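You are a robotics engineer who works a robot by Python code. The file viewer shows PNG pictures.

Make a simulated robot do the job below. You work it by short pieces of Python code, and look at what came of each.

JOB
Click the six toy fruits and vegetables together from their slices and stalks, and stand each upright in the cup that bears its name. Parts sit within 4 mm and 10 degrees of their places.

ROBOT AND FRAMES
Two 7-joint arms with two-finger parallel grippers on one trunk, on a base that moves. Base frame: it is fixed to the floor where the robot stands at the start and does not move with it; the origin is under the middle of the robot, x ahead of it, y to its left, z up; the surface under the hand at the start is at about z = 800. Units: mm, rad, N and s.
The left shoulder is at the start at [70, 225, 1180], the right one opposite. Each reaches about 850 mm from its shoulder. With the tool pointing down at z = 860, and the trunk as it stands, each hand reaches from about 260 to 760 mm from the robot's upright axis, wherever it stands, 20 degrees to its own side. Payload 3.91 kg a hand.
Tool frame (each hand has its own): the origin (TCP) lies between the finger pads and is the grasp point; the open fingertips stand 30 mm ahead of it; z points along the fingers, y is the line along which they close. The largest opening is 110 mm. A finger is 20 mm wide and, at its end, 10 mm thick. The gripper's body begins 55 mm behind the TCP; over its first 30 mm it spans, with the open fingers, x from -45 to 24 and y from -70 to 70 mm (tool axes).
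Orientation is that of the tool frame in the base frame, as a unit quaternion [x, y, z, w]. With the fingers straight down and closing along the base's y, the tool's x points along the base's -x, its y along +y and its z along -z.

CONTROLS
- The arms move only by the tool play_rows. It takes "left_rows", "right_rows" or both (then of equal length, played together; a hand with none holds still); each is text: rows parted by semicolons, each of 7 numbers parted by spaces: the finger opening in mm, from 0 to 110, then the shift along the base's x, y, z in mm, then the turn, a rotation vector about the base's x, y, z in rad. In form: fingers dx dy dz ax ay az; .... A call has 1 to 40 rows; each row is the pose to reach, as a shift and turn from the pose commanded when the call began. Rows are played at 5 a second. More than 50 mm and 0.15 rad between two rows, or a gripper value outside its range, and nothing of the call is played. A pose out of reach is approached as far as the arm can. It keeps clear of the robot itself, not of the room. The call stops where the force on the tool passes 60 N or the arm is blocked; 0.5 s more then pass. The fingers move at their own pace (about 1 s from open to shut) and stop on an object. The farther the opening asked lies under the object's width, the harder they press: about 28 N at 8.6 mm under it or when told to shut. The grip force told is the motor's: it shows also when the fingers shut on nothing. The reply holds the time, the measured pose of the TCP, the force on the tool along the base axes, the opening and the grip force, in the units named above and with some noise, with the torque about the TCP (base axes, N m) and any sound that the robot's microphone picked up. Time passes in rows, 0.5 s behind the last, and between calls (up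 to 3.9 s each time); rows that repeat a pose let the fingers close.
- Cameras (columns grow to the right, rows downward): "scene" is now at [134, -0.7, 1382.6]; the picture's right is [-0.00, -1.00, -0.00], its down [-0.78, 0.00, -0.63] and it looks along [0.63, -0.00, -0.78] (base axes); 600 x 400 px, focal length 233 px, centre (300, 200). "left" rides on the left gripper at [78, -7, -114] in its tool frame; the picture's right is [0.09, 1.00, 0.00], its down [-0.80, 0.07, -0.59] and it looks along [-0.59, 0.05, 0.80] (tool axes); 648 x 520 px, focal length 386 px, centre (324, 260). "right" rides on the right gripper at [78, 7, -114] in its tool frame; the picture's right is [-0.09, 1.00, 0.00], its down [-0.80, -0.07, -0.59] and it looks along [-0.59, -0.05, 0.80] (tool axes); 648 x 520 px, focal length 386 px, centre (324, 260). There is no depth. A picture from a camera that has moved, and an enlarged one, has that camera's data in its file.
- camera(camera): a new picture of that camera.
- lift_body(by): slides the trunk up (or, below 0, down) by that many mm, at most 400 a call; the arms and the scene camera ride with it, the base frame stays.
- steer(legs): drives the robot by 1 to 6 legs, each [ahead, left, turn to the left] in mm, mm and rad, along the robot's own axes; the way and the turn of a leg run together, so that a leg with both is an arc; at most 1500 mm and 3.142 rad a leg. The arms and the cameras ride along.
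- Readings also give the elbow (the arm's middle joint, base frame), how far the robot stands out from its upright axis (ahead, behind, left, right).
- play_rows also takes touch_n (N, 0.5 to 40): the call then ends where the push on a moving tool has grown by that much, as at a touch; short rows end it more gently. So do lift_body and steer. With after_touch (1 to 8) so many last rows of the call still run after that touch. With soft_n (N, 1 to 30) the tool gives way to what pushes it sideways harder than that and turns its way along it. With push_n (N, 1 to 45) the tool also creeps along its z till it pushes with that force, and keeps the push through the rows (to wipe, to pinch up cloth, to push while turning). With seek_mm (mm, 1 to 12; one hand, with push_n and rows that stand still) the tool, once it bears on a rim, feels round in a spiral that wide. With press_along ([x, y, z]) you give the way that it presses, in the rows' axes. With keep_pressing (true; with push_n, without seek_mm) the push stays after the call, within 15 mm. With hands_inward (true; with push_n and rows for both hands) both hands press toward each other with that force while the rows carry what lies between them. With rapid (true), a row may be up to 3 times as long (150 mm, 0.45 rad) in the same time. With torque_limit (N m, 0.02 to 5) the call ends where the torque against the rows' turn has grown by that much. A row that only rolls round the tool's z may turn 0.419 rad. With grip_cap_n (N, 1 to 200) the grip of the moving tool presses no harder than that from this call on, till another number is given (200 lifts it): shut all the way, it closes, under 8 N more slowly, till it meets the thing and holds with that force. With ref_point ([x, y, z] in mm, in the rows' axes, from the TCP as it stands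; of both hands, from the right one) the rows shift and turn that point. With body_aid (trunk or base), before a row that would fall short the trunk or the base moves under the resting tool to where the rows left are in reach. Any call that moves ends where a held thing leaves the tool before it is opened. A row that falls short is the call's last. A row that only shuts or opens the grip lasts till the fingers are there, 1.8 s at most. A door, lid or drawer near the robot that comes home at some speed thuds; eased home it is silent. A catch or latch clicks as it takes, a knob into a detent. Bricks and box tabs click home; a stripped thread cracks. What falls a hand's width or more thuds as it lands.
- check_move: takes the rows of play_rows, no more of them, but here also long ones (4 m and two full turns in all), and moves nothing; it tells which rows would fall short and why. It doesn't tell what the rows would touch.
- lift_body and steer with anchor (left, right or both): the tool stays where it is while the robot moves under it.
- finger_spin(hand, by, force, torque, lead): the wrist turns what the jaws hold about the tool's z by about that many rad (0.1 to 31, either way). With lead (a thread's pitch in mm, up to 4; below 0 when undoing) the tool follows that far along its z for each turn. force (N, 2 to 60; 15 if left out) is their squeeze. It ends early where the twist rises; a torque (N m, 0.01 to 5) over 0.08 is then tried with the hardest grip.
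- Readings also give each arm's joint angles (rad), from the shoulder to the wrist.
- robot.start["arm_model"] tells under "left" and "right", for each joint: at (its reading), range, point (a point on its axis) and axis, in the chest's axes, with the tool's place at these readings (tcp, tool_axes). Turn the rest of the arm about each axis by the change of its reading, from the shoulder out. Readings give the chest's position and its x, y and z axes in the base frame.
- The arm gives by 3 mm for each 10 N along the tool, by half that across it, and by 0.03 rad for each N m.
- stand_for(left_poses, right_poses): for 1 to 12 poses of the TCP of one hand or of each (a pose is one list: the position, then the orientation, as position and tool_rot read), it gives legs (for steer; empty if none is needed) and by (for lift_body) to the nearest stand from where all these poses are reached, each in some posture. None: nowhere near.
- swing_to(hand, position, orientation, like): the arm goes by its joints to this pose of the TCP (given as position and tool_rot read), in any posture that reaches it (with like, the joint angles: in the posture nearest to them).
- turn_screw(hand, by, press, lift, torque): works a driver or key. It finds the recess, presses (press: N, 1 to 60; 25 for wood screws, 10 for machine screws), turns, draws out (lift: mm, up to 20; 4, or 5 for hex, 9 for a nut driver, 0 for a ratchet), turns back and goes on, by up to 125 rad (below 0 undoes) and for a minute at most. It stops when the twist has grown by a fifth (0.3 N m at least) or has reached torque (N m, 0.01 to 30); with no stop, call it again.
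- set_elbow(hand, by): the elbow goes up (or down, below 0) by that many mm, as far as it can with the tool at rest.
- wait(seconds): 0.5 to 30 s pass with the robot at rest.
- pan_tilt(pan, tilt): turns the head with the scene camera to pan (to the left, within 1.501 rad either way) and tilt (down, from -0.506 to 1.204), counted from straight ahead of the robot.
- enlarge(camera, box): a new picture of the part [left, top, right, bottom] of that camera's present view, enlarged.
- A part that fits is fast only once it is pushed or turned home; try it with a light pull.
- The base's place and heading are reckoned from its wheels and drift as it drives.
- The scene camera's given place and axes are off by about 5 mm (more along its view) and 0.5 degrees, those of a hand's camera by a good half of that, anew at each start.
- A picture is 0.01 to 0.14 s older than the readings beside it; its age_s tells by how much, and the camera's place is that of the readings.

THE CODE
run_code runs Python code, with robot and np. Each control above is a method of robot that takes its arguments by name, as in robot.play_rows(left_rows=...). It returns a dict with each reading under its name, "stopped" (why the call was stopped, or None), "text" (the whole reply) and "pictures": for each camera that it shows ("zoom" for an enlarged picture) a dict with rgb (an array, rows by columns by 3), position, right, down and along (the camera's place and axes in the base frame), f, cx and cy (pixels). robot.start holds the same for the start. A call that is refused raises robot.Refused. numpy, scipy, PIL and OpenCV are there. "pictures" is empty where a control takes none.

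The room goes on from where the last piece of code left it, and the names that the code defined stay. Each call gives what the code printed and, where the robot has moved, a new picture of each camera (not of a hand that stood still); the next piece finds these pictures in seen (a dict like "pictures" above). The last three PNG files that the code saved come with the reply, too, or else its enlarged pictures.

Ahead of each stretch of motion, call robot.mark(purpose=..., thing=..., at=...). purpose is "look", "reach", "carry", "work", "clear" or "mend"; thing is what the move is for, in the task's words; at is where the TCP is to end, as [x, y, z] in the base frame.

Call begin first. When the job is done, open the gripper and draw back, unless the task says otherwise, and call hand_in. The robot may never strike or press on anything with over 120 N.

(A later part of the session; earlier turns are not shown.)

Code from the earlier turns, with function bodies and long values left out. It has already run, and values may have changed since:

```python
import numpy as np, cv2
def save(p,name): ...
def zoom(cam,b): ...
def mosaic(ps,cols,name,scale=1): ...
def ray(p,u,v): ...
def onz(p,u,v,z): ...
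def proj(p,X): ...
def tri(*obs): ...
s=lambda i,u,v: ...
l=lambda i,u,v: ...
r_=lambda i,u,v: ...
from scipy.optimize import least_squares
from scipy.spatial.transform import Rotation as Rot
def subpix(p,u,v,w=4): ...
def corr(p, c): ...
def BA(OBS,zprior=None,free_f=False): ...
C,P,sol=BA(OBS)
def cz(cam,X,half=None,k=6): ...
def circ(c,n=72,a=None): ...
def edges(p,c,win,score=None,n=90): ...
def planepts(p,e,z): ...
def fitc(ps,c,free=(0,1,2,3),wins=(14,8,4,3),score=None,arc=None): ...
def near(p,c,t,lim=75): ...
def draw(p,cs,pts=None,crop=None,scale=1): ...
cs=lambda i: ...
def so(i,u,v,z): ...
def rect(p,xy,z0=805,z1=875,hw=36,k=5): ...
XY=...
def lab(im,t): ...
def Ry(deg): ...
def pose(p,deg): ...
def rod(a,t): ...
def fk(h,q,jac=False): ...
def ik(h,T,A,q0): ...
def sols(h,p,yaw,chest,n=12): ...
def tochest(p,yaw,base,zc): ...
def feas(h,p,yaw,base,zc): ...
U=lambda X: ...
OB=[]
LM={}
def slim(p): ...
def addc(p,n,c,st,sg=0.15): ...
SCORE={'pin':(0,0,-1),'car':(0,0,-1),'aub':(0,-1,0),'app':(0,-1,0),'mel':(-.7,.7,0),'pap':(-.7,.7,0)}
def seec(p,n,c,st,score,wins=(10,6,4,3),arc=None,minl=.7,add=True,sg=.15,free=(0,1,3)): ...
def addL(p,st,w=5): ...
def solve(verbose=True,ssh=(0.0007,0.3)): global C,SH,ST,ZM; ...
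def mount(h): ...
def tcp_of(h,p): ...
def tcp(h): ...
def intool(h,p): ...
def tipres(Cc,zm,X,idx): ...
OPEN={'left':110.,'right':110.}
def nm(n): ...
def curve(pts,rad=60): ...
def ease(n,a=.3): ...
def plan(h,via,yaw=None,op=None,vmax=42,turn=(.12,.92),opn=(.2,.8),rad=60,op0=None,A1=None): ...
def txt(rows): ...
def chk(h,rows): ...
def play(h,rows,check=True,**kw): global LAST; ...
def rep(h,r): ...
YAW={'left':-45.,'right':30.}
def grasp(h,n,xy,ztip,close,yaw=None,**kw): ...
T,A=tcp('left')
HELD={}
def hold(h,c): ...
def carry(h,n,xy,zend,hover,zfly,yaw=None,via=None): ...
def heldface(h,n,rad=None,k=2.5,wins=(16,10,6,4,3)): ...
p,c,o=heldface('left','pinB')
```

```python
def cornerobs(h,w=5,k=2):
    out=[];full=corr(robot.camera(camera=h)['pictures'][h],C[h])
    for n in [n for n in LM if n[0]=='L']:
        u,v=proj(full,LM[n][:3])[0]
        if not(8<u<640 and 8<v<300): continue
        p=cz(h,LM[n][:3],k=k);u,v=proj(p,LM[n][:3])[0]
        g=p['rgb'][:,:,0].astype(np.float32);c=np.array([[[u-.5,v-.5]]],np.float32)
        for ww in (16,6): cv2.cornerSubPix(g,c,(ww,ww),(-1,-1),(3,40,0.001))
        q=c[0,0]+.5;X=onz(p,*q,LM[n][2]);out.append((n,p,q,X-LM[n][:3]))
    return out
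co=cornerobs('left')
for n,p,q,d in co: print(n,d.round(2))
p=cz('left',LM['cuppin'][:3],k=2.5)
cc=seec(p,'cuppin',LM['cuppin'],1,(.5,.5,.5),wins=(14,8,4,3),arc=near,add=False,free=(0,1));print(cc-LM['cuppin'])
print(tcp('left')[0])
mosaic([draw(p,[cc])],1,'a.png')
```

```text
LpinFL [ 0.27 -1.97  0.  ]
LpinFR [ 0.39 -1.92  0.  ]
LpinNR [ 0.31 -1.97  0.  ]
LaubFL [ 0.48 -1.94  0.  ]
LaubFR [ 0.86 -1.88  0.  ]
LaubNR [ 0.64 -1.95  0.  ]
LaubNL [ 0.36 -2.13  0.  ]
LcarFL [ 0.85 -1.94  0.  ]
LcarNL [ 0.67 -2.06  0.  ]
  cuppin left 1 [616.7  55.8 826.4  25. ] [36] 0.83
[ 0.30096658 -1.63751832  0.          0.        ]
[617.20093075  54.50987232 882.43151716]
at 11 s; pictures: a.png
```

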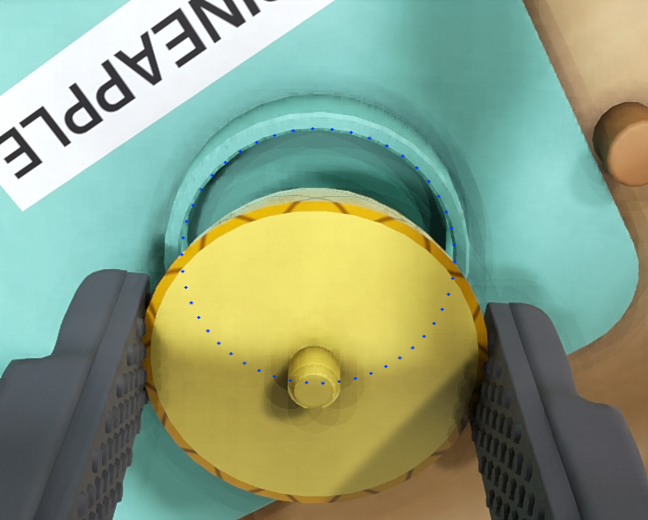

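```python
def addco(h,co):
    for n,p,q,d in co:
        if np.linalg.norm(d-np.median([x[3] for x in co],axis=0))<1: OB.append(dict(cam=h,p=slim(p['raw']),st=1,n=n,uv=tuple(q),sg=.8,rho=None))
addco('left',co)
def lower(h,n,xy,zend,over=2.5,touch=3,step=4.5,purpose='carry',**kw):
    T,A=tcp(h);A1=Ry(YAW[h]);xy=np.array(xy)-A1.apply(HELD[h])[:2];w=(A1*A.inv()).as_rotvec()
    dz=zend-over-T[2];k=int(np.ceil(-dz/step));rows=[]
    for i in range(1,k+1):
        f=min(1,i/2);rows.append(np.r_[OPEN[h],(xy-T[:2])*f,dz*i/k,w*f])
    robot.mark(purpose=purpose,thing=nm(n),at=[float(xy[0]),float(xy[1]),float(zend)])
    r=play(h,rows,touch_n=touch,**kw);print('  target',xy.round(1),zend);return r
r=lower('left','pinB',(616.75,55.6),859.2,over=3)
p,c,o=heldface('left','pinB')
co=cornerobs('left');print(np.median([x[3] for x in co],axis=0))
mosaic([draw(p,[c]),cz('scene',LM['cuppin'][:3])['rgb']],2,'a.png')
```

```text
t=12.5 left T=[616.3  58.1 865.3] rd-T=[1.4 1.9 0.2] yaw,tilt=[-45.1  -0.1   0.2] F=[0.4, -0.7, -0.3] tq=[0.01, -0.01, -0.02] op=52.1 g=16.7 stop=stopped in row 6 (left hand): the force on the tool changed by as much as was asked; the commanded pose now lies on the row's line, as far along as the tool got ["left joints allow a turn about the tool's z of: [5.411, -0.873]", "stopped in row 6 (left hand): the force on the tool changed by as much as was asked; the commanded pose now lies on the row's line, as far along as the tool got"]
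  target [616.6  55.7] 859.2
  pinB left 1 [616.4  58.2 843.7  25.4] [88] 1.0
  in hand [-0.09  0.06 21.64] was [-0.12  0.03 21.64]
[ 0.07089463 -1.4856568   0.        ]
at 12 s; pictures: scene, left, a.png
```

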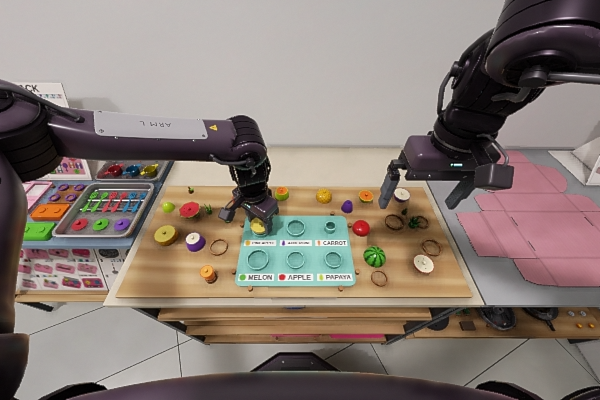

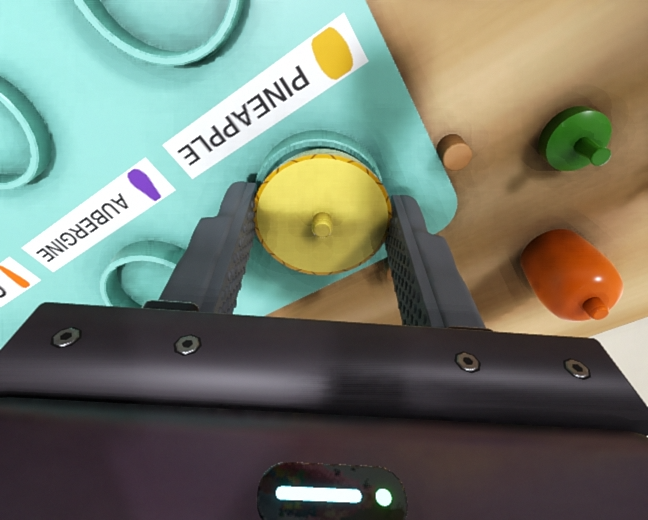

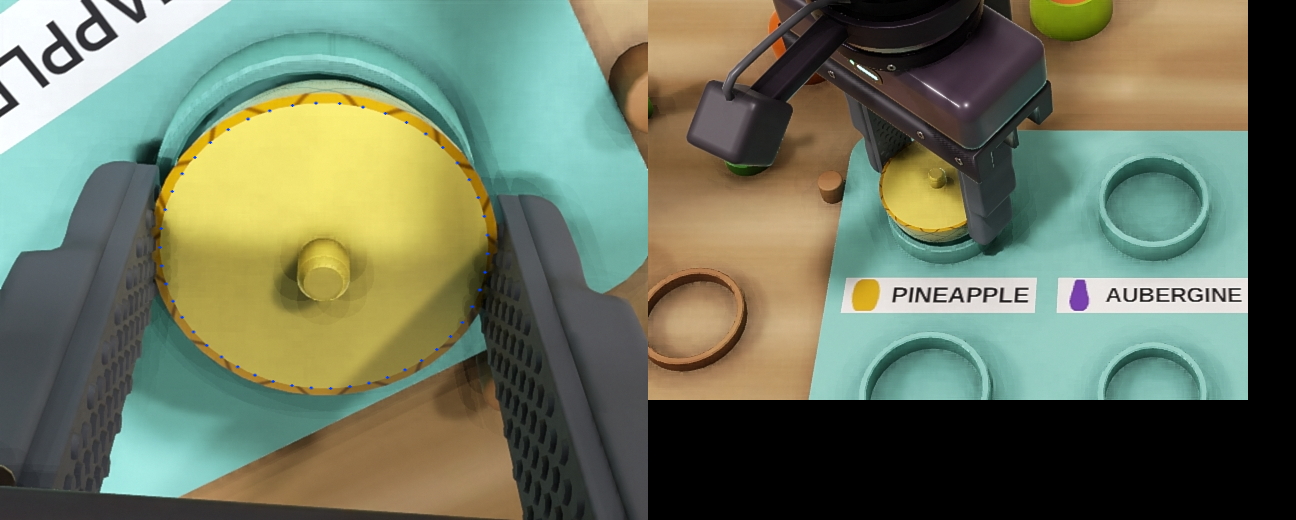

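```python
addco('left',co)
r=lower('left','pinB',(616.5,55.9),859.2,over=3,step=2.5)
p,c,o=heldface('left','pinB')
co=cornerobs('left');print(np.median([x[3] for x in co],axis=0))
mosaic([draw(p,[c]),cz('scene',LM['cuppin'][:3])['rgb']],2,'a.png')
```

```text
t=13.7 left T=[616.   57.2 860.9] rd-T=[0.6 0.7 1.7] yaw,tilt=[-45.   -0.    0.2] F=[0.4, 0.4, 0.4] tq=[0.01, 0.02, 0.01] op=52.1 g=16.7 stop=stopped in row 4 (left hand): the force on the tool changed by as much as was asked; the commanded pose now lies on the row's line, as far along as the tool got ["left joints allow a turn about the tool's z of: [5.411, -0.873]", "stopped in row 4 (left hand): the force on the tool changed by as much as was asked; the commanded pose now lies on the row's line, as far along as the tool got"]
  target [616.4  56. ] 859.2
  pinB left 1 [616.1  57.2 839.3  25.4] [89] 1.0
  in hand [-0.1   0.06 21.64] was [-0.12  0.03 21.64]
[0.2147262  0.16054544 0.        ]
at 14 s; pictures: scene, left, a.png
```

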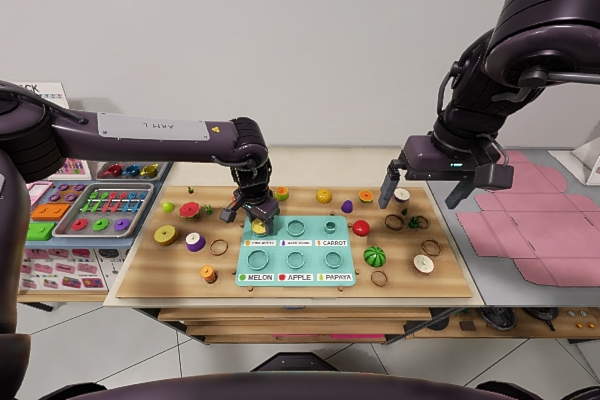

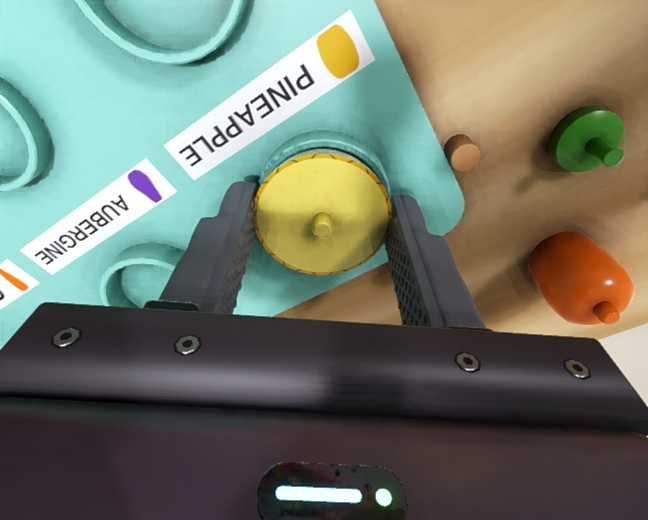

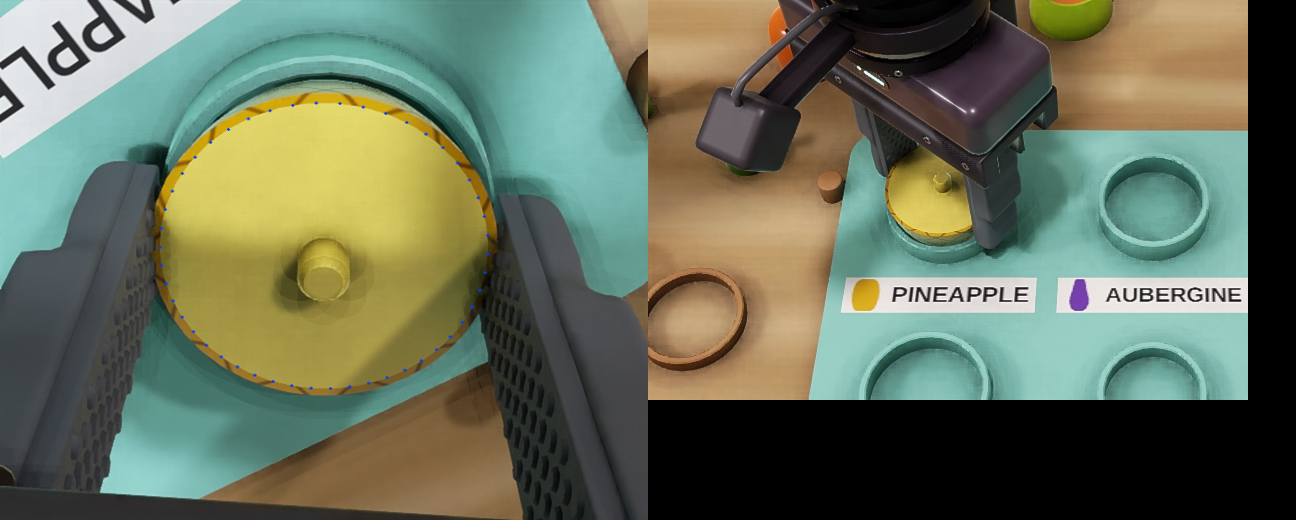

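```python
def pnp(co,rotp=0.003):
    def res(x):
        r=[]
        for n,p,q,d in co:
            pp=dict(p);Rr=Rot.from_rotvec(x[3:]);pp['position']=p['position']+x[:3]
            for k in ['right','down','along']: pp[k]=Rr.apply(p[k])
            r+=list((proj(pp,LM[n][:3])[0]-q)/.8)
        return np.r_[r,x[:3]/2,x[3:]/rotp]
    s_=least_squares(res,np.zeros(6),loss='soft_l1',x_scale=[1,1,1,.005,.005,.005]);return s_.x,np.abs(s_.fun).max()
x,e=pnp(co);print(len(co),x[:3].round(2),np.degrees(x[3:]).round(2),e)
ps=cz('scene',LM['cuppin'][:3]);cS,i=fitc([ps,p],c,wins=(5,3),score=SCORE['pin']);print(cS.round(1),i['n'],i['inl'])
# board height: base arcs of domes seen by two cameras
for n,r0,cams in [('appT',25,['scene','right']),('melT',29.3,['scene','right']),('aubT',18.3,['scene','right']),('pinT',26.8,['scene','right'])]:
    ps=[cz(k,np.r_[XY[n],820],k=6 if k=='scene' else 5) for k in cams]
    c0,i=fitc(ps,np.r_[np.array(XY[n])+[2,1],811.5,r0],free=(0,1),wins=(14,10,6,4),arc=lambda p,c,t:near(p,c,t,70))
    c1,i=fitc(ps,c0,wins=(4,3),arc=lambda p,c,t:near(p,c,t,70));print(n,c0.round(1),c1.round(1),i['n'],i['inl'])
mosaic([draw(q,[c1]) for q in ps],2,'a.png')
```

```text
9 [-0.06  0.3  -0.03] [-0.12  0.01 -0.12] 1.16637098969683
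[615.7  57.6 840.   25.3] [52, 89] 0.81
appT [ 580.5 -226.4  811.5   25. ] [ 581.3 -226.8  810.5   25.3] [35, 34] 0.96
melT [ 491.2 -236.2  811.5   29.3] [ 491.8 -236.6  810.9   29.8] [35, 35] 0.93
aubT [ 658.5 -206.4  811.5   18.3] [ 659.6 -206.7  810.1   18.5] [35, 35] 0.94
pinT [ 713.7 -145.1  811.5   26.8] [ 715.  -145.1  810.    27. ] [35, 35] 0.93
at 14 s; pictures: a.png
```

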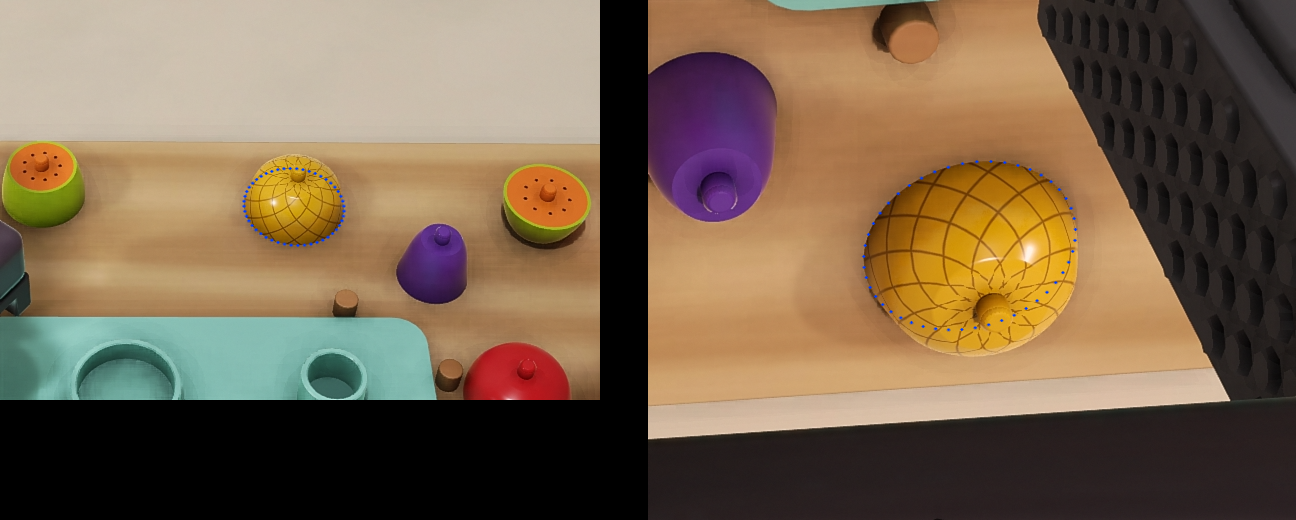

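```python
ZB=810.3
addco('left',co)
def release(h,n,op,up=30):
    T,A=tcp(h);robot.mark(purpose='clear',thing=nm(n),at=[float(T[0]),float(T[1]),float(T[2]+up)])
    k=max(2,int(np.ceil(up/14)));rows=[[op,0,0,0,0,0,0]]+[[op,0,0,up*e,0,0,0] for e in ease(k)]
    return play(h,rows)
def reach(h,n,xy,ztip,hover,op,yaw,zfly=None,via=None):
    YAW[h]=yaw;T,A=tcp(h);tgt=np.r_[xy,ztip+30+hover];zfly=max(zfly or 0,T[2],tgt[2]+20)
    pts=([np.r_[T[:2],zfly]] if zfly>T[2]+3 else [])+(via or [])+[np.r_[xy,zfly],tgt]
    rows=plan(h,pts,yaw=yaw,op=op,rad=50)
    robot.mark(purpose='reach',thing=nm(n),at=[float(xy[0]),float(xy[1]),float(ztip+30)])
    r=play(h,rows);print('  target',tgt.round(1),len(rows));return r
TOP={}
def placed(h,n,X,rad=None,k=3):
    c=np.r_[X,rad or LM[n][3]];p=cz(h,c[:3],k=k);c=seec(p,n,c,1,SCORE[n[:3]],wins=(16,10,6,4,3),add=False)
    co=cornerobs(h);d=np.median([x[3] for x in co],axis=0) if co else np.zeros(3)
    print('  corners',len(co),d.round(2),'-> world',(c[:3]-d).round(1),'cup',LM['cup'+n[:3]][:2].round(1));TOP[n]=c-np.r_[d,0]
    addco(h,co);return p,c
r=release('left','pinB',68)
p1,c1=placed('left','pinB',[616.3,57.4,839])
r=reach('left','melB',LM['melB'][:2],830,42,76,-45,zfly=925)
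p=cz('left',LM['melB'][:3],k=3);c=seec(p,'melB',LM['melB'],1,SCORE['mel'],wins=(16,10,6,4,3));print(LM['melB'].round(1))
mosaic([draw(p1,[c1]),draw(p,[c])],2,'a.png')
```

```text
t=15.3 left T=[616.8  56.3 890.9] rd-T=[0.2 2.4 1.2] yaw,tilt=[-45.    0.1  -0.3] F=[0.0, 0.0, 0.2] tq=[-0.04, 0.03, 0.01] op=68.2 g=0.1 stop=None ["left joints allow a turn about the tool's z of: [5.411, -0.873]"]
  pinB left 1 [616.5  56.3 839.   25.3] [90] 1.0
  corners 9 [ 0.93 -0.37  0.  ] -> world [615.6  56.7 839. ] cup [616.4  57.4]
t=18.3 left T=[699.1 263.5 902.6] rd-T=[ 0.8 -0.5  1.1] yaw,tilt=[-45.1  -0.3  -0. ] F=[-0.6, -0.5, -0.8] tq=[0.03, 0.04, 0.01] op=76.2 g=0.1 stop=None ["left joints allow a turn about the tool's z of: [4.712, -1.396]"]
  target [698.3 262.5 902. ] 9
  melB left 1 [699.9 262.5 838.   27.9] [90] 1.0
[698.3 262.5 838.   27.9]
at 18 s; pictures: scene, left, a.png
```

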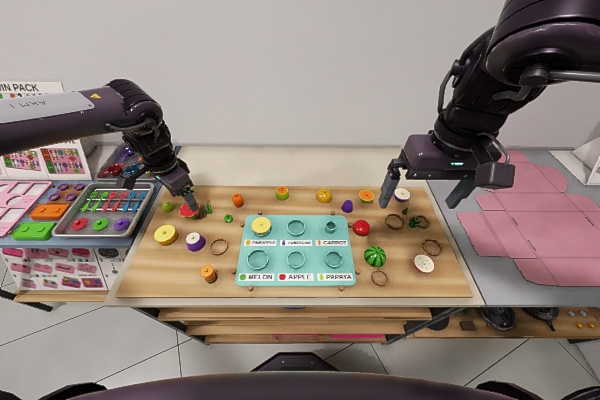

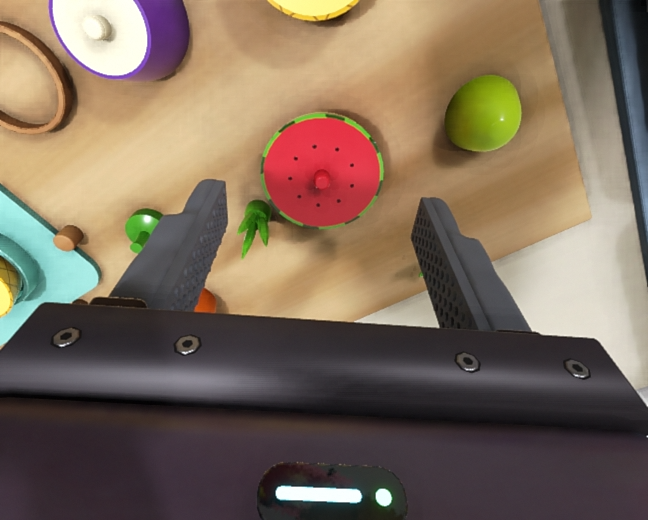

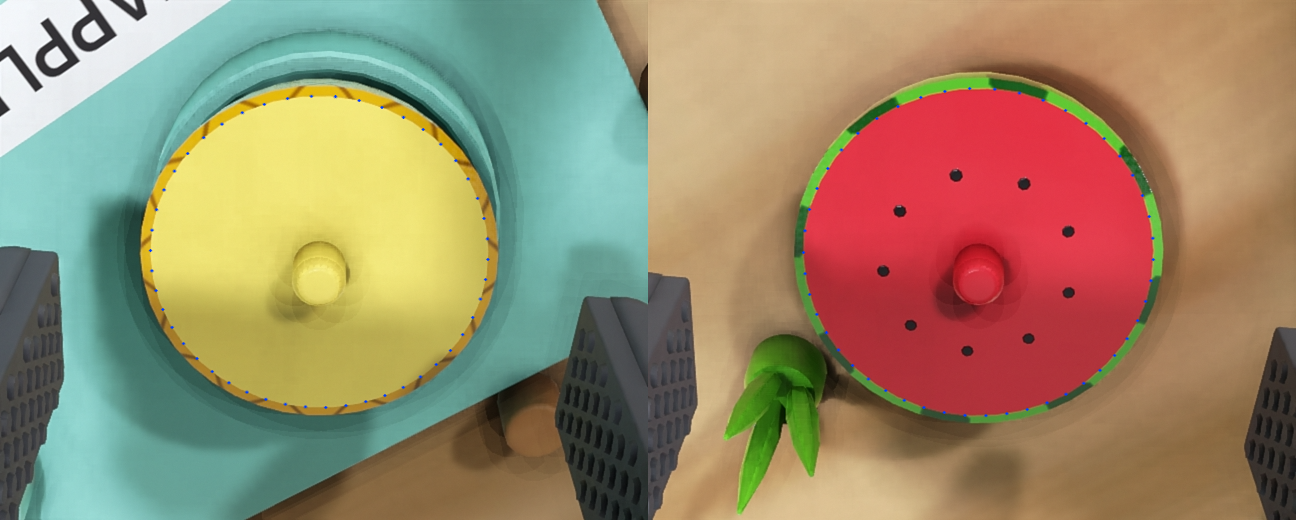

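```python
V={}
V['carS1']=cz('left',np.array([702,213,825.]),k=6);V['papT1']=cz('left',np.array([733,338,820.]),k=5)
r=grasp('left','melB',(c[:2]+LM['melB'][:2])/2+[.3,0],830,52)
T,A=tcp('left');p=cz('left',LM['melB'][:3],k=2.5)
c=seec(p,'melB',LM['melB'],1,SCORE['mel'],wins=(16,10,6,4,3),add=False);print(hold('left',c))
zend=T[2]+5.1
assert 55<r['left_opening']<60
r=carry('left','melB',LM['cupmel'][:2],zend,22,940)
def cupview(h,n):
    p,c,o=heldface(h,n);co=cornerobs(h);d=np.median([x[3] for x in co],axis=0) if co else np.zeros(3)
    x,e=pnp(co) if len(co)>3 else (np.zeros(6),0)
    cn='cup'+n[:3];cc=seec(p,cn,LM[cn]+np.r_[d,0],1,(.5,.5,.5),wins=(8,4,3),arc=near,add=False,free=(0,1))
    print('  corners',len(co),d.round(2),'pnp',x[:3].round(2),np.degrees(x[3:]).round(2),'cup off',(cc-LM[cn])[:2].round(2),'part-cup',(c-cc)[:2].round(2));addco(h,co)
    mosaic([draw(p,[c,cc])],1,'a.png');return cc,d
cc,d=cupview('left','melB')
```

```text
t=20.6 left T=[699.9 261.3 859.8] rd-T=[-0.5  2.9  0.7] yaw,tilt=[-45.1   0.1   0. ] F=[-0.4, 0.3, -0.1] tq=[0.01, 0.03, -0.01] op=57.5 g=17.0 stop=None ["left joints allow a turn about the tool's z of: [4.712, -1.571]"]
  target [699.4 262.5 860. ]
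  melB left 1 [700.5 260.7 838.   28. ] [84] 1.0
[-0.89661129  0.05829188 21.86019777]
t=24.2 left T=[519.9  73.1 886. ] rd-T=[ 0.7 -0.9  0.8] yaw,tilt=[-45.    0.2   0.1] F=[-0.7, -0.4, -0.3] tq=[-0.01, 0.01, 0.02] op=57.5 g=17.2 stop=None ["left joints allow a turn about the tool's z of: [5.585, -0.524]"]
  target [520.9  71.2 886.9] 13
  melB left 1 [520.5  72.5 864.1  28. ] [84] 1.0
  in hand [-0.9   0.05 21.86] was [-0.9   0.06 21.86]
  cupmel left 1 [522.   71.5 826.5  24.9] [33] 0.97
  corners 16 [0.56 1.43 0.  ] pnp [-0.41 -0.94  0.4 ] [-0.03  0.04 -0.11] cup off [0.39 0.98] part-cup [-1.5   0.99]
at 24 s; pictures: scene, left, a.png
```

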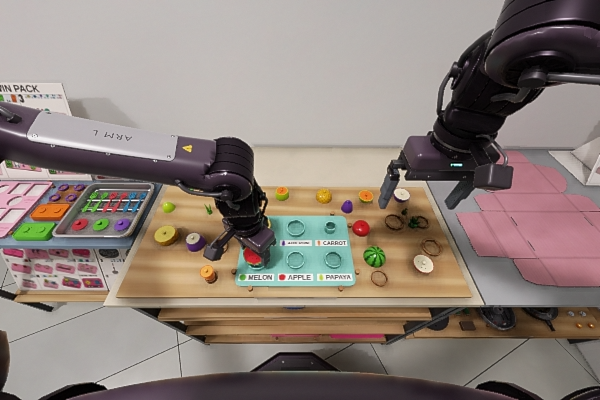

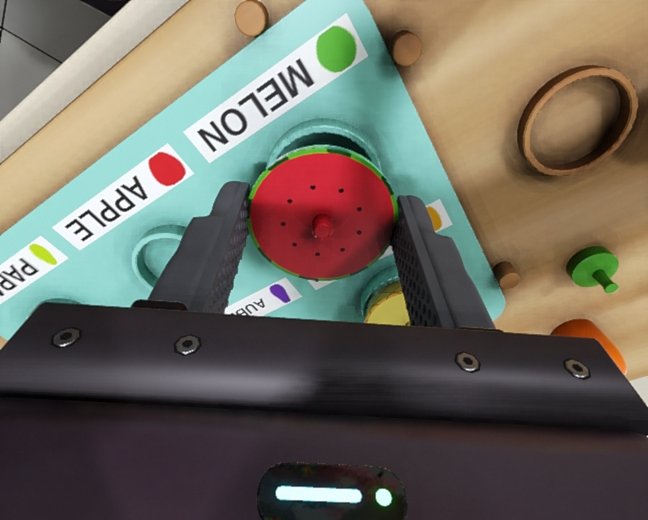

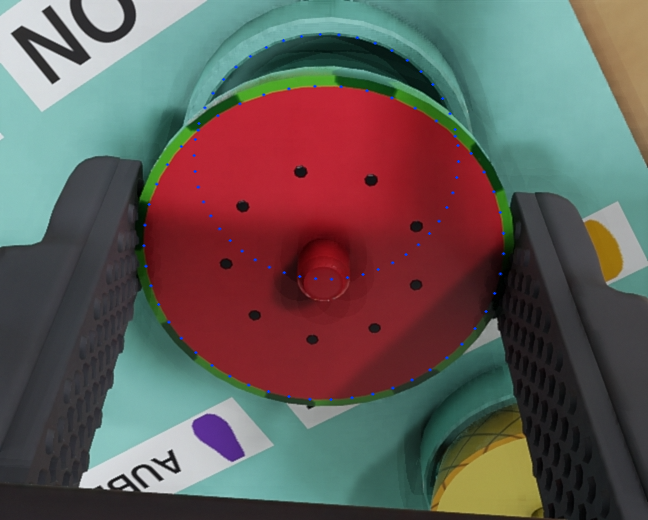

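```python
r=lower('left','melB',cc[:2]+[0,.1],864.9,over=3,step=4)
cc,d=cupview('left','melB')
```

```text
t=26.4 left T=[520.5  70.4 864. ] rd-T=[2.  1.4 0.1] yaw,tilt=[-45.1  -0.4   0.2] F=[0.9, -0.1, 1.3] tq=[-0.01, -0.01, 0.01] op=57.5 g=16.3 stop=stopped in row 7 (left hand): the force on the tool changed by as much as was asked; the commanded pose now lies on the row's line, as far along as the tool got ["left joints allow a turn about the tool's z of: [5.585, -0.698]", "stopped in row 7 (left hand): the force on the tool changed by as much as was asked; the commanded pose now lies on the row's line, as far along as the tool got"]
  target [521.3  72.2] 864.9
  melB left 1 [521.3  69.9 842.1  28. ] [85] 1.0
  in hand [-0.88  0.09 21.86] was [-0.9   0.06 21.86]
  cupmel left 1 [519.9  70.6 826.5  24.9] [20] 0.75
  corners 14 [-0.55 -0.32  0.  ] pnp [0.62 0.96 0.64] [-0.08  0.06 -0.  ] cup off [-1.67  0.06] part-cup [ 1.41 -0.7 ]
at 26 s; pictures: scene, left, a.png
```

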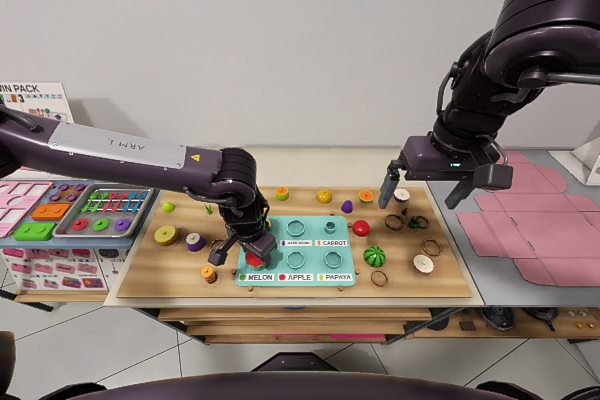

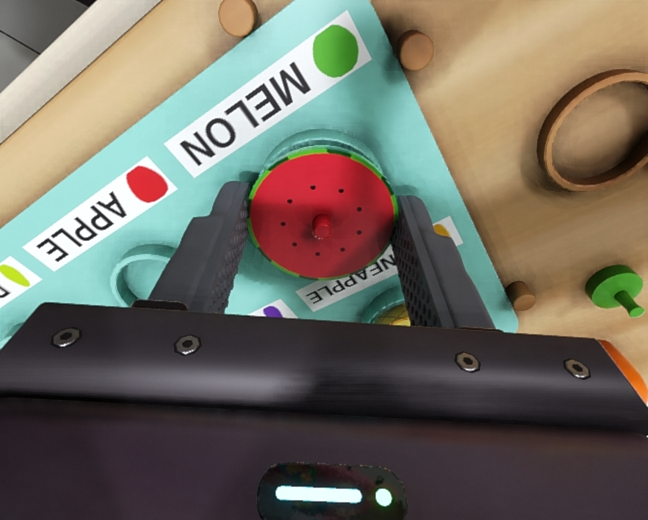

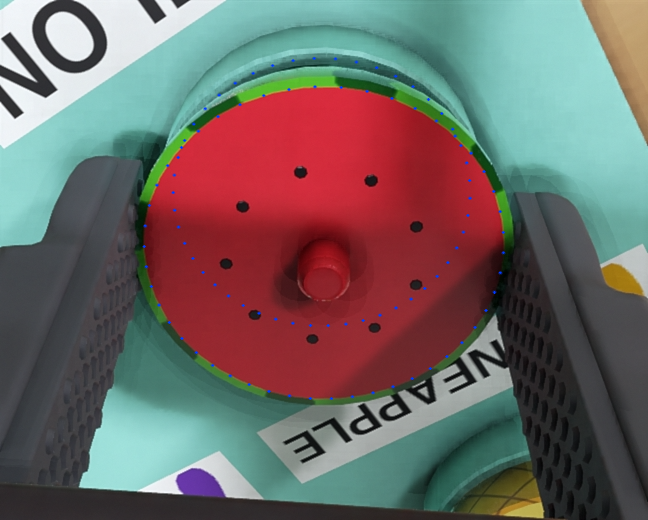

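```python
r=release('left','melB',72)
p1,c1=placed('left','melB',[521.5,70.4,843])
r=reach('left','carB',LM['carB'][:2],842,42,50,-65,zfly=925)
p2=cz('left',LM['carB'][:3],k=3);cL=seec(p2,'carB',LM['carB'],1,SCORE['car'],wins=(16,10,6,4,3));print(LM['carB'].round(1))
r=reach('right','appB',LM['appB'][:2],825.5,42,68,20)
p=cz('right',LM['appB'][:3],k=3);cR=seec(p,'appB',LM['appB'],1,SCORE['app'],wins=(16,10,6,4,3));print(LM['appB'].round(1))
mosaic([draw(p1,[c1]),draw(p2,[cL]),draw(p,[cR])],3,'a.png',.7)
```

```text
t=27.7 left T=[520.7  71.1 894. ] rd-T=[1.2 1.7 0.9] yaw,tilt=[-45.   -0.3   0.1] F=[0.6, 0.1, 0.2] tq=[-0.03, 0.0, -0.01] op=72.7 g=0.1 stop=None ["left joints allow a turn about the tool's z of: [5.585, -0.524]"]
  melB left 1 [521.5  70.6 843.   27.9] [90] 1.0
  corners 15 [ 0.05 -0.43  0.  ] -> world [521.5  71.  843. ] cup [521.6  70.6]
t=29.4 left T=[492.5 185.8 913.4] rd-T=[ 0.8  1.6 -0.2] yaw,tilt=[-64.9   0.2  -0. ] F=[0.0, 0.2, 0.2] tq=[0.0, 0.03, -0.02] op=50.1 g=0.0 stop=None ["left joints allow a turn about the tool's z of: [4.887, -1.047]"]
  target [492.4 187.3 914. ] 6
  carB left 1 [492.5 185.6 856.2  13.7] [90] 1.0
[492.4 187.3 856.2  13.6]
t=32.5 right T=[ 447.  -344.2  898.6] rd-T=[ 0.8  1.3 -0.3] yaw,tilt=[20.2 -0.1  0.1] F=[-0.4, 0.8, 0.2] tq=[0.0, -0.01, 0.0] op=68.5 g=0.0 stop=None ["right joints allow a turn about the tool's z of: [1.047, -4.887]"]
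  target [ 448.8 -344.6  897.5] 10
  appB right 1 [ 447.9 -345.2  833.8   23.6] [90] 1.0
[ 448.8 -344.6  833.8   23.6]
at 32 s; pictures: scene, right, left, a.png
```

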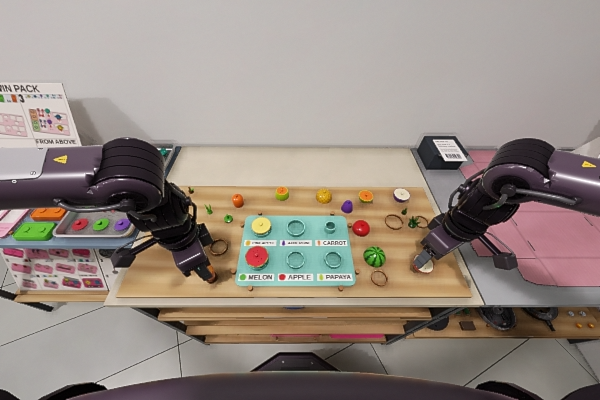

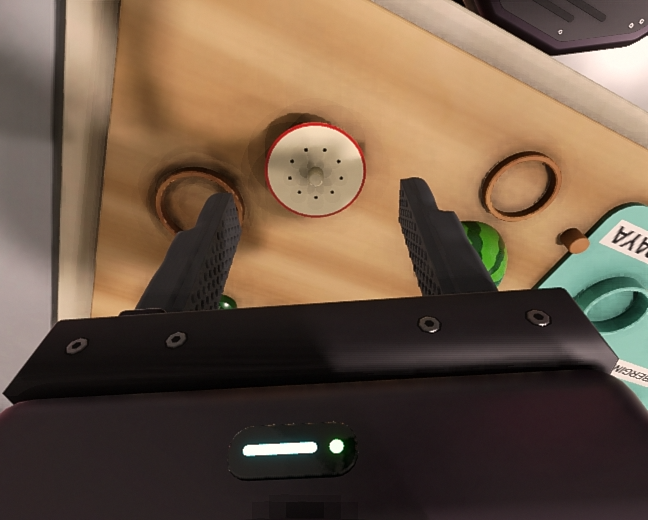

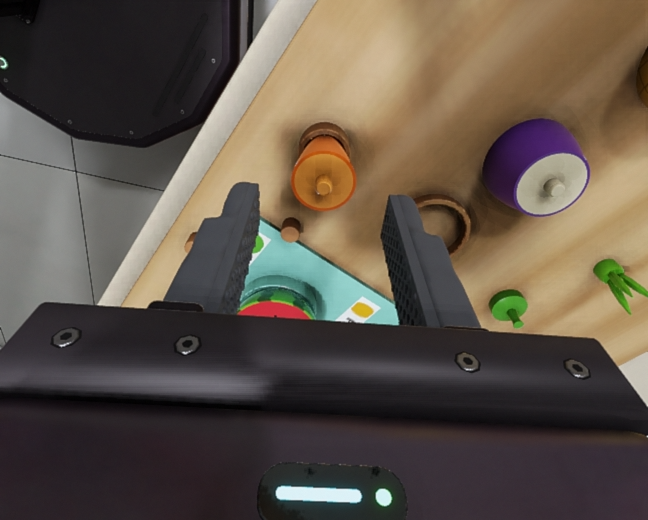

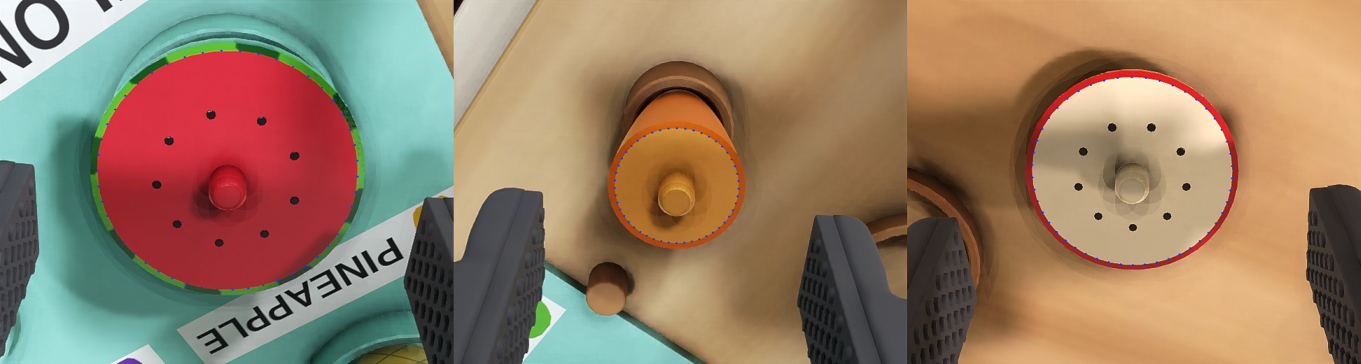

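```python
def pickface(h,n,depth,close,k=3):
    p=cz(h,LM[n][:3],k=k);c=seec(p,n,LM[n],1,SCORE[n[:3]],wins=(16,10,6,4,3),add=False)
    assert np.linalg.norm(c[:2]-LM[n][:2])<4
    r=grasp(h,n,c[:2],LM[n][2]-depth,close)
    T,A=tcp(h);p=cz(h,LM[n][:3],k=2.5)
    c=seec(p,n,LM[n],1,SCORE[n[:3]],wins=(16,10,6,4,3),add=False);print('  held',hold(h,c).round(2))
    assert abs(r[h+'_opening']-2*(LM[n][3]+1.4)+1.5)<3 or n[3]=='M'
    return T
T=pickface('left','carB',14,23)
zend=T[2]+5.1
r=carry('left','carB',LM['cupcar'][:2],zend,31,960)
cc,d=cupview('left','carB')
```

```text
carB left 1 [492.5 185.7 856.2  13.7] [90] 1.0
t=35.1 left T=[493.6 186.1 872.9] rd-T=[-0.2 -0.2  1.5] yaw,tilt=[-64.9  -0.   -0.1] F=[-0.4, -0.8, 1.9] tq=[-0.01, 0.0, 0.01] op=28.5 g=16.8 stop=None ["left joints allow a turn about the tool's z of: [4.887, -1.222]"]
  target [492.5 185.7 872.2]
  carB left 1 [493.4 186.6 856.2  13.6] [83] 0.99
  held [ 0.57  0.03 16.67]
t=38.9 left T=[ 588.5 -136.4  908.7] rd-T=[ 2.2 -0.1  0.5] yaw,tilt=[-64.9  -0.   -0. ] F=[-0.2, 0.5, 0.8] tq=[0.0, 0.02, -0.01] op=28.5 g=16.6 stop=None ["left joints allow a turn about the tool's z of: [1.745, -1.222]"]
  target [ 589.9 -136.9  909. ] 16
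  carB left 1 [ 588.3 -135.9  892.    13.6] [86] 1.0
  in hand [ 0.6   0.03 16.67] was [ 0.57  0.03 16.67]
  cupcar left 1 [ 588.7 -136.   836.3   12.7] [37] 0.97
  corners 5 [-1.04  0.14  0.  ] pnp [ 0.93 -0.23 -0.38] [-0.   -0.03 -0.04] cup off [-0.91  0.43] part-cup [-0.49  0.08]
at 39 s; pictures: scene, left, a.png
```

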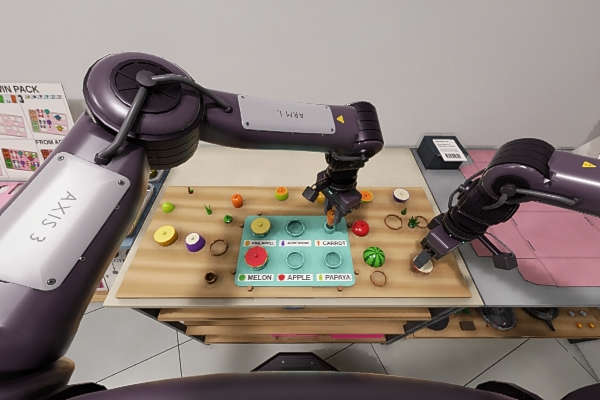

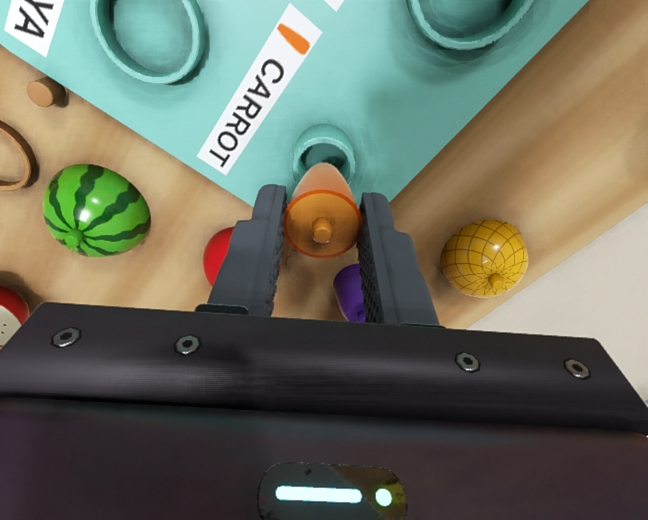

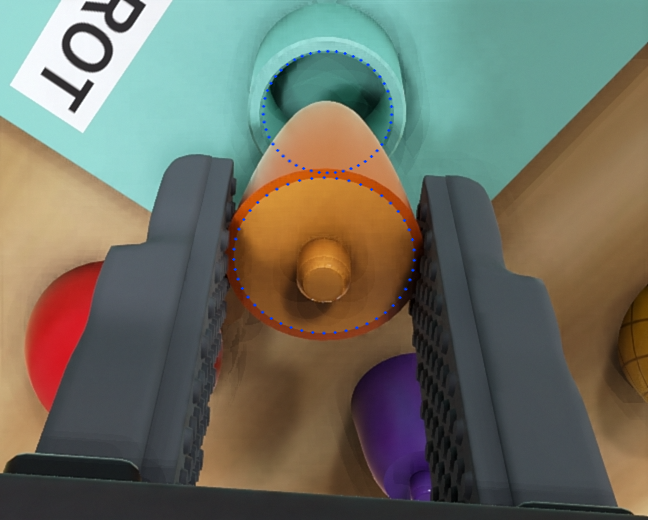

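```python
V['pinT1']=cz('left',np.array([715,-145,820.]),k=5)
r=lower('left','carB',cc[:2],877.5,over=3,step=4.5)
cc,d=cupview('left','carB')
```

```text
t=41.2 left T=[ 589.9 -137.2  878.4] rd-T=[0.2 1.  0.3] yaw,tilt=[-65.5  -0.1   0.1] F=[0.7, -0.4, -0.3] tq=[-0.03, -0.01, -0.01] op=28.5 g=16.5 stop=stopped in row 8 (left hand): the force on the tool changed by as much as was asked; the commanded pose now lies on the row's line, as far along as the tool got ["left joints allow a turn about the tool's z of: [1.745, -1.222]", "stopped in row 8 (left hand): the force on the tool changed by as much as was asked; the commanded pose now lies on the row's line, as far along as the tool got"]
  target [ 588.9 -136.5] 877.5
  carB left 1 [ 589.7 -136.6  861.7   13.6] [87] 0.99
  in hand [ 0.61  0.03 16.67] was [ 0.57  0.03 16.67]
  cupcar left 1 [ 590.2 -136.8  836.3   12.7] [35] 0.94
  corners 4 [ 0.46 -0.54  0.  ] pnp [-0.54  0.5  -0.12] [-0.    0.01  0.17] cup off [ 0.54 -0.36] part-cup [-0.47  0.12]
at 41 s; pictures: scene, left, a.png
```

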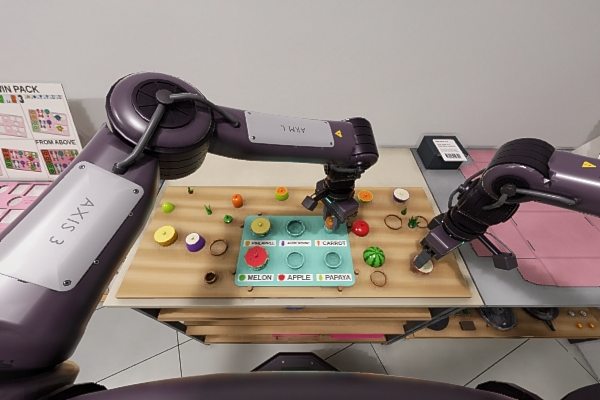

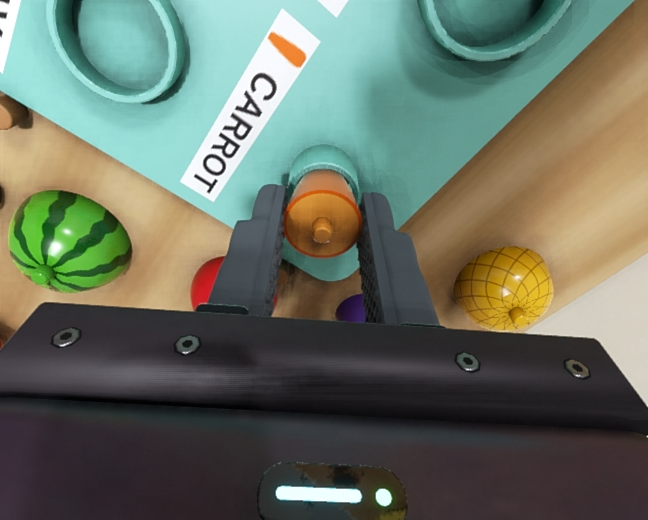

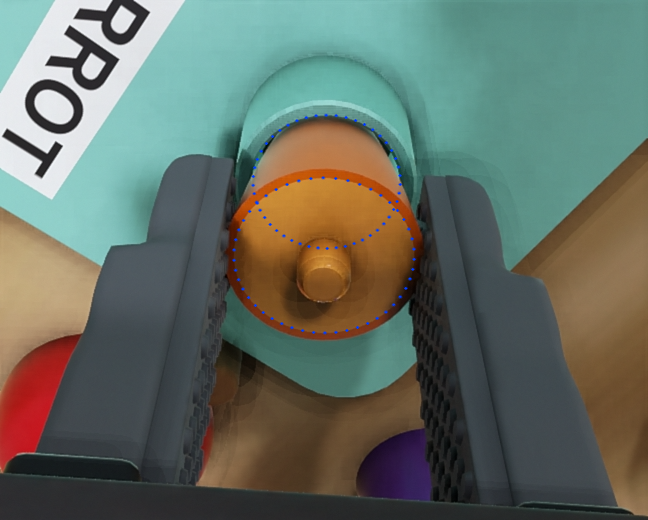

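```python
r=release('left','carB',46,up=34)
p1,c1=placed('left','carB',[589.6,-136.4,861.3])
r=reach('left','pinM',LM['pinM'][:2],815,50,74,-50,zfly=935)
T=pickface('right','appB',8,43)
zend=T[2]+5.1
r=carry('right','appB',LM['cupapp'][:2],zend,20,930,yaw=35)
cc,d=cupview('right','appB')
mosaic([draw(p1,[c1])],1,'b.png',.7)
```

```text
t=43.0 left T=[ 589.1 -137.   911.7] rd-T=[ 1.7  1.3 -0.6] yaw,tilt=[-65.5   0.1   0.2] F=[0.7, -0.3, -0.5] tq=[0.0, 0.01, 0.02] op=46.0 g=0.1 stop=None ["left joints allow a turn about the tool's z of: [1.92, -1.047]"]
  carB left 1 [ 589.3 -137.   861.3   13.7] [90] 1.0
  corners 6 [-0.23 -0.87  0.  ] -> world [ 589.6 -136.1  861.3] cup [ 589.6 -136.4]
t=47.5 left T=[628.4 318.5 896.2] rd-T=[-0.4  0.7 -0.5] yaw,tilt=[-50.1   0.1   0.2] F=[0.1, 0.1, 0.1] tq=[0.01, 0.01, -0.02] op=73.8 g=0.1 stop=None ["left joints allow a turn about the tool's z of: [4.538, -1.571]"]
  target [626.8 318.5 895. ] 17
  appB right 1 [ 449.4 -343.8  833.8   23.7] [90] 1.0
t=49.6 right T=[ 449.7 -345.1  855.7] rd-T=[ 1.   1.5 -0.8] yaw,tilt=[20.2 -0.   0.1] F=[0.1, 0.1, -0.5] tq=[0.01, 0.0, 0.05] op=48.7 g=16.8 stop=None ["right joints allow a turn about the tool's z of: [1.047, -4.887]"]
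  target [ 449.4 -343.8  855.8]
  appB right 1 [ 449.8 -345.3  833.8   23.8] [90] 1.0
  held [ 0.05 -0.21 21.91]
t=53.6 right T=[506.1 -24.9 880.1] rd-T=[-1.   0.9  0.5] yaw,tilt=[34.8  0.1 -0.3] F=[-0.2, -0.9, -0.2] tq=[0.01, 0.03, -0.01] op=48.7 g=16.7 stop=None ["right joints allow a turn about the tool's z of: [0.524, -5.76]"]
  target [508.1 -26.2 880.8] 15
  appB right 1 [506.1 -25.3 858.2  23.7] [88] 1.0
  in hand [ 0.07 -0.23 21.91] was [ 0.05 -0.21 21.91]
  cupapp right 1 [508.6 -25.1 824.4  20.8] [36] 0.92
  corners 17 [0.28 1.18 0.  ] pnp [-0.4  -1.38  0.1 ] [ 0.1   0.01 -0.11] cup off [0.48 1.26] part-cup [-2.51 -0.16]
at 54 s; pictures: scene, right, left, a.png, b.png
```

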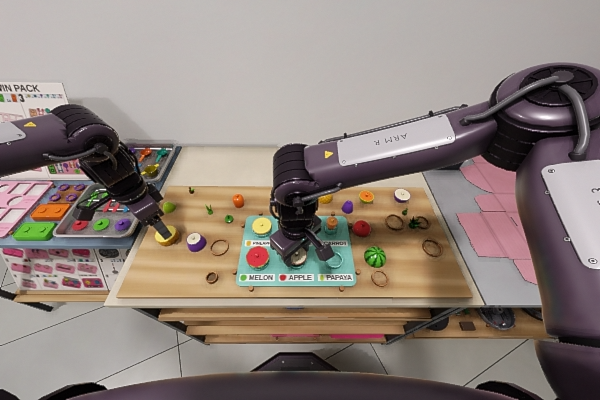

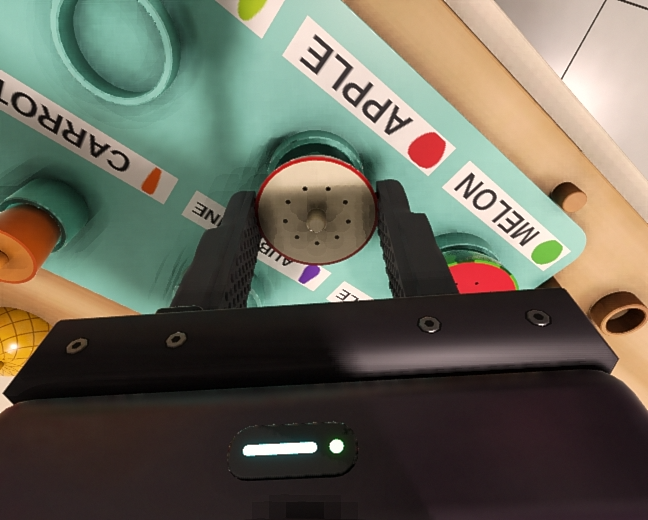

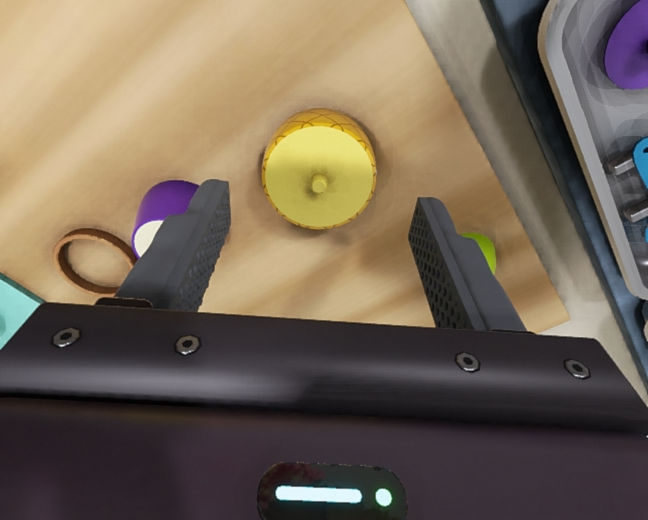

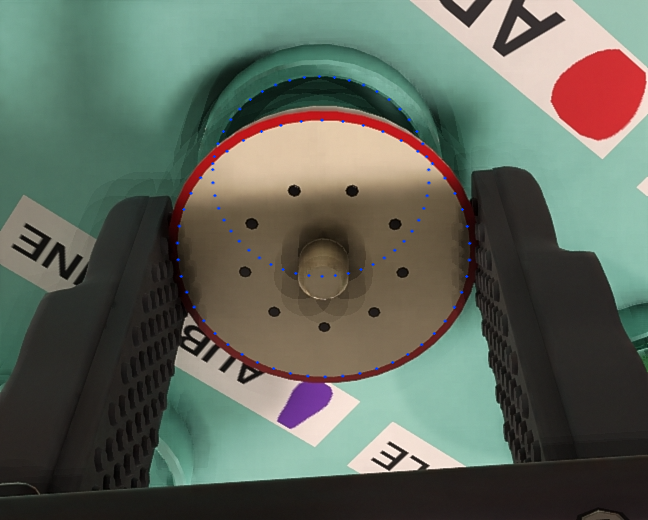

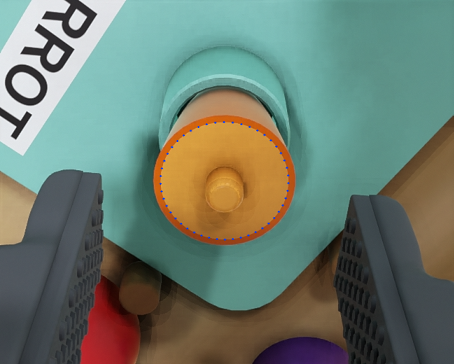

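```python
r=lower('right','appB',cc[:2]-[.2,0],860.8,over=3,step=4)
cc,d=cupview('right','appB')
```

```text
t=55.7 right T=[509.7 -26.8 859.5] rd-T=[-1.6  1.9  0.5] yaw,tilt=[34.8  0.1  0.1] F=[-0.7, 1.4, -1.0] tq=[0.01, -0.03, -0.01] op=48.7 g=16.6 stop=stopped in row 6 (right hand): the force on the tool changed by as much as was asked; the commanded pose now lies on the row's line, as far along as the tool got ["right joints allow a turn about the tool's z of: [0.698, -5.76]", "stopped in row 6 (right hand): the force on the tool changed by as much as was asked; the commanded pose now lies on the row's line, as far along as the tool got"]
  target [508.3 -24.9] 860.8
  appB right 1 [509.7 -27.  837.6  23.7] [90] 1.0
  in hand [ 0.04 -0.2  21.91] was [ 0.05 -0.21 21.91]
  cupapp right 1 [509.6 -25.9 824.4  20.8] [13] 0.77
  corners 14 [ 0.76 -0.09  0.  ] pnp [-1.43 -0.46  0.7 ] [ 0.15 -0.07 -0.11] cup off [1.5  0.46] part-cup [ 0.08 -1.08]
at 56 s; pictures: scene, right, a.png
```

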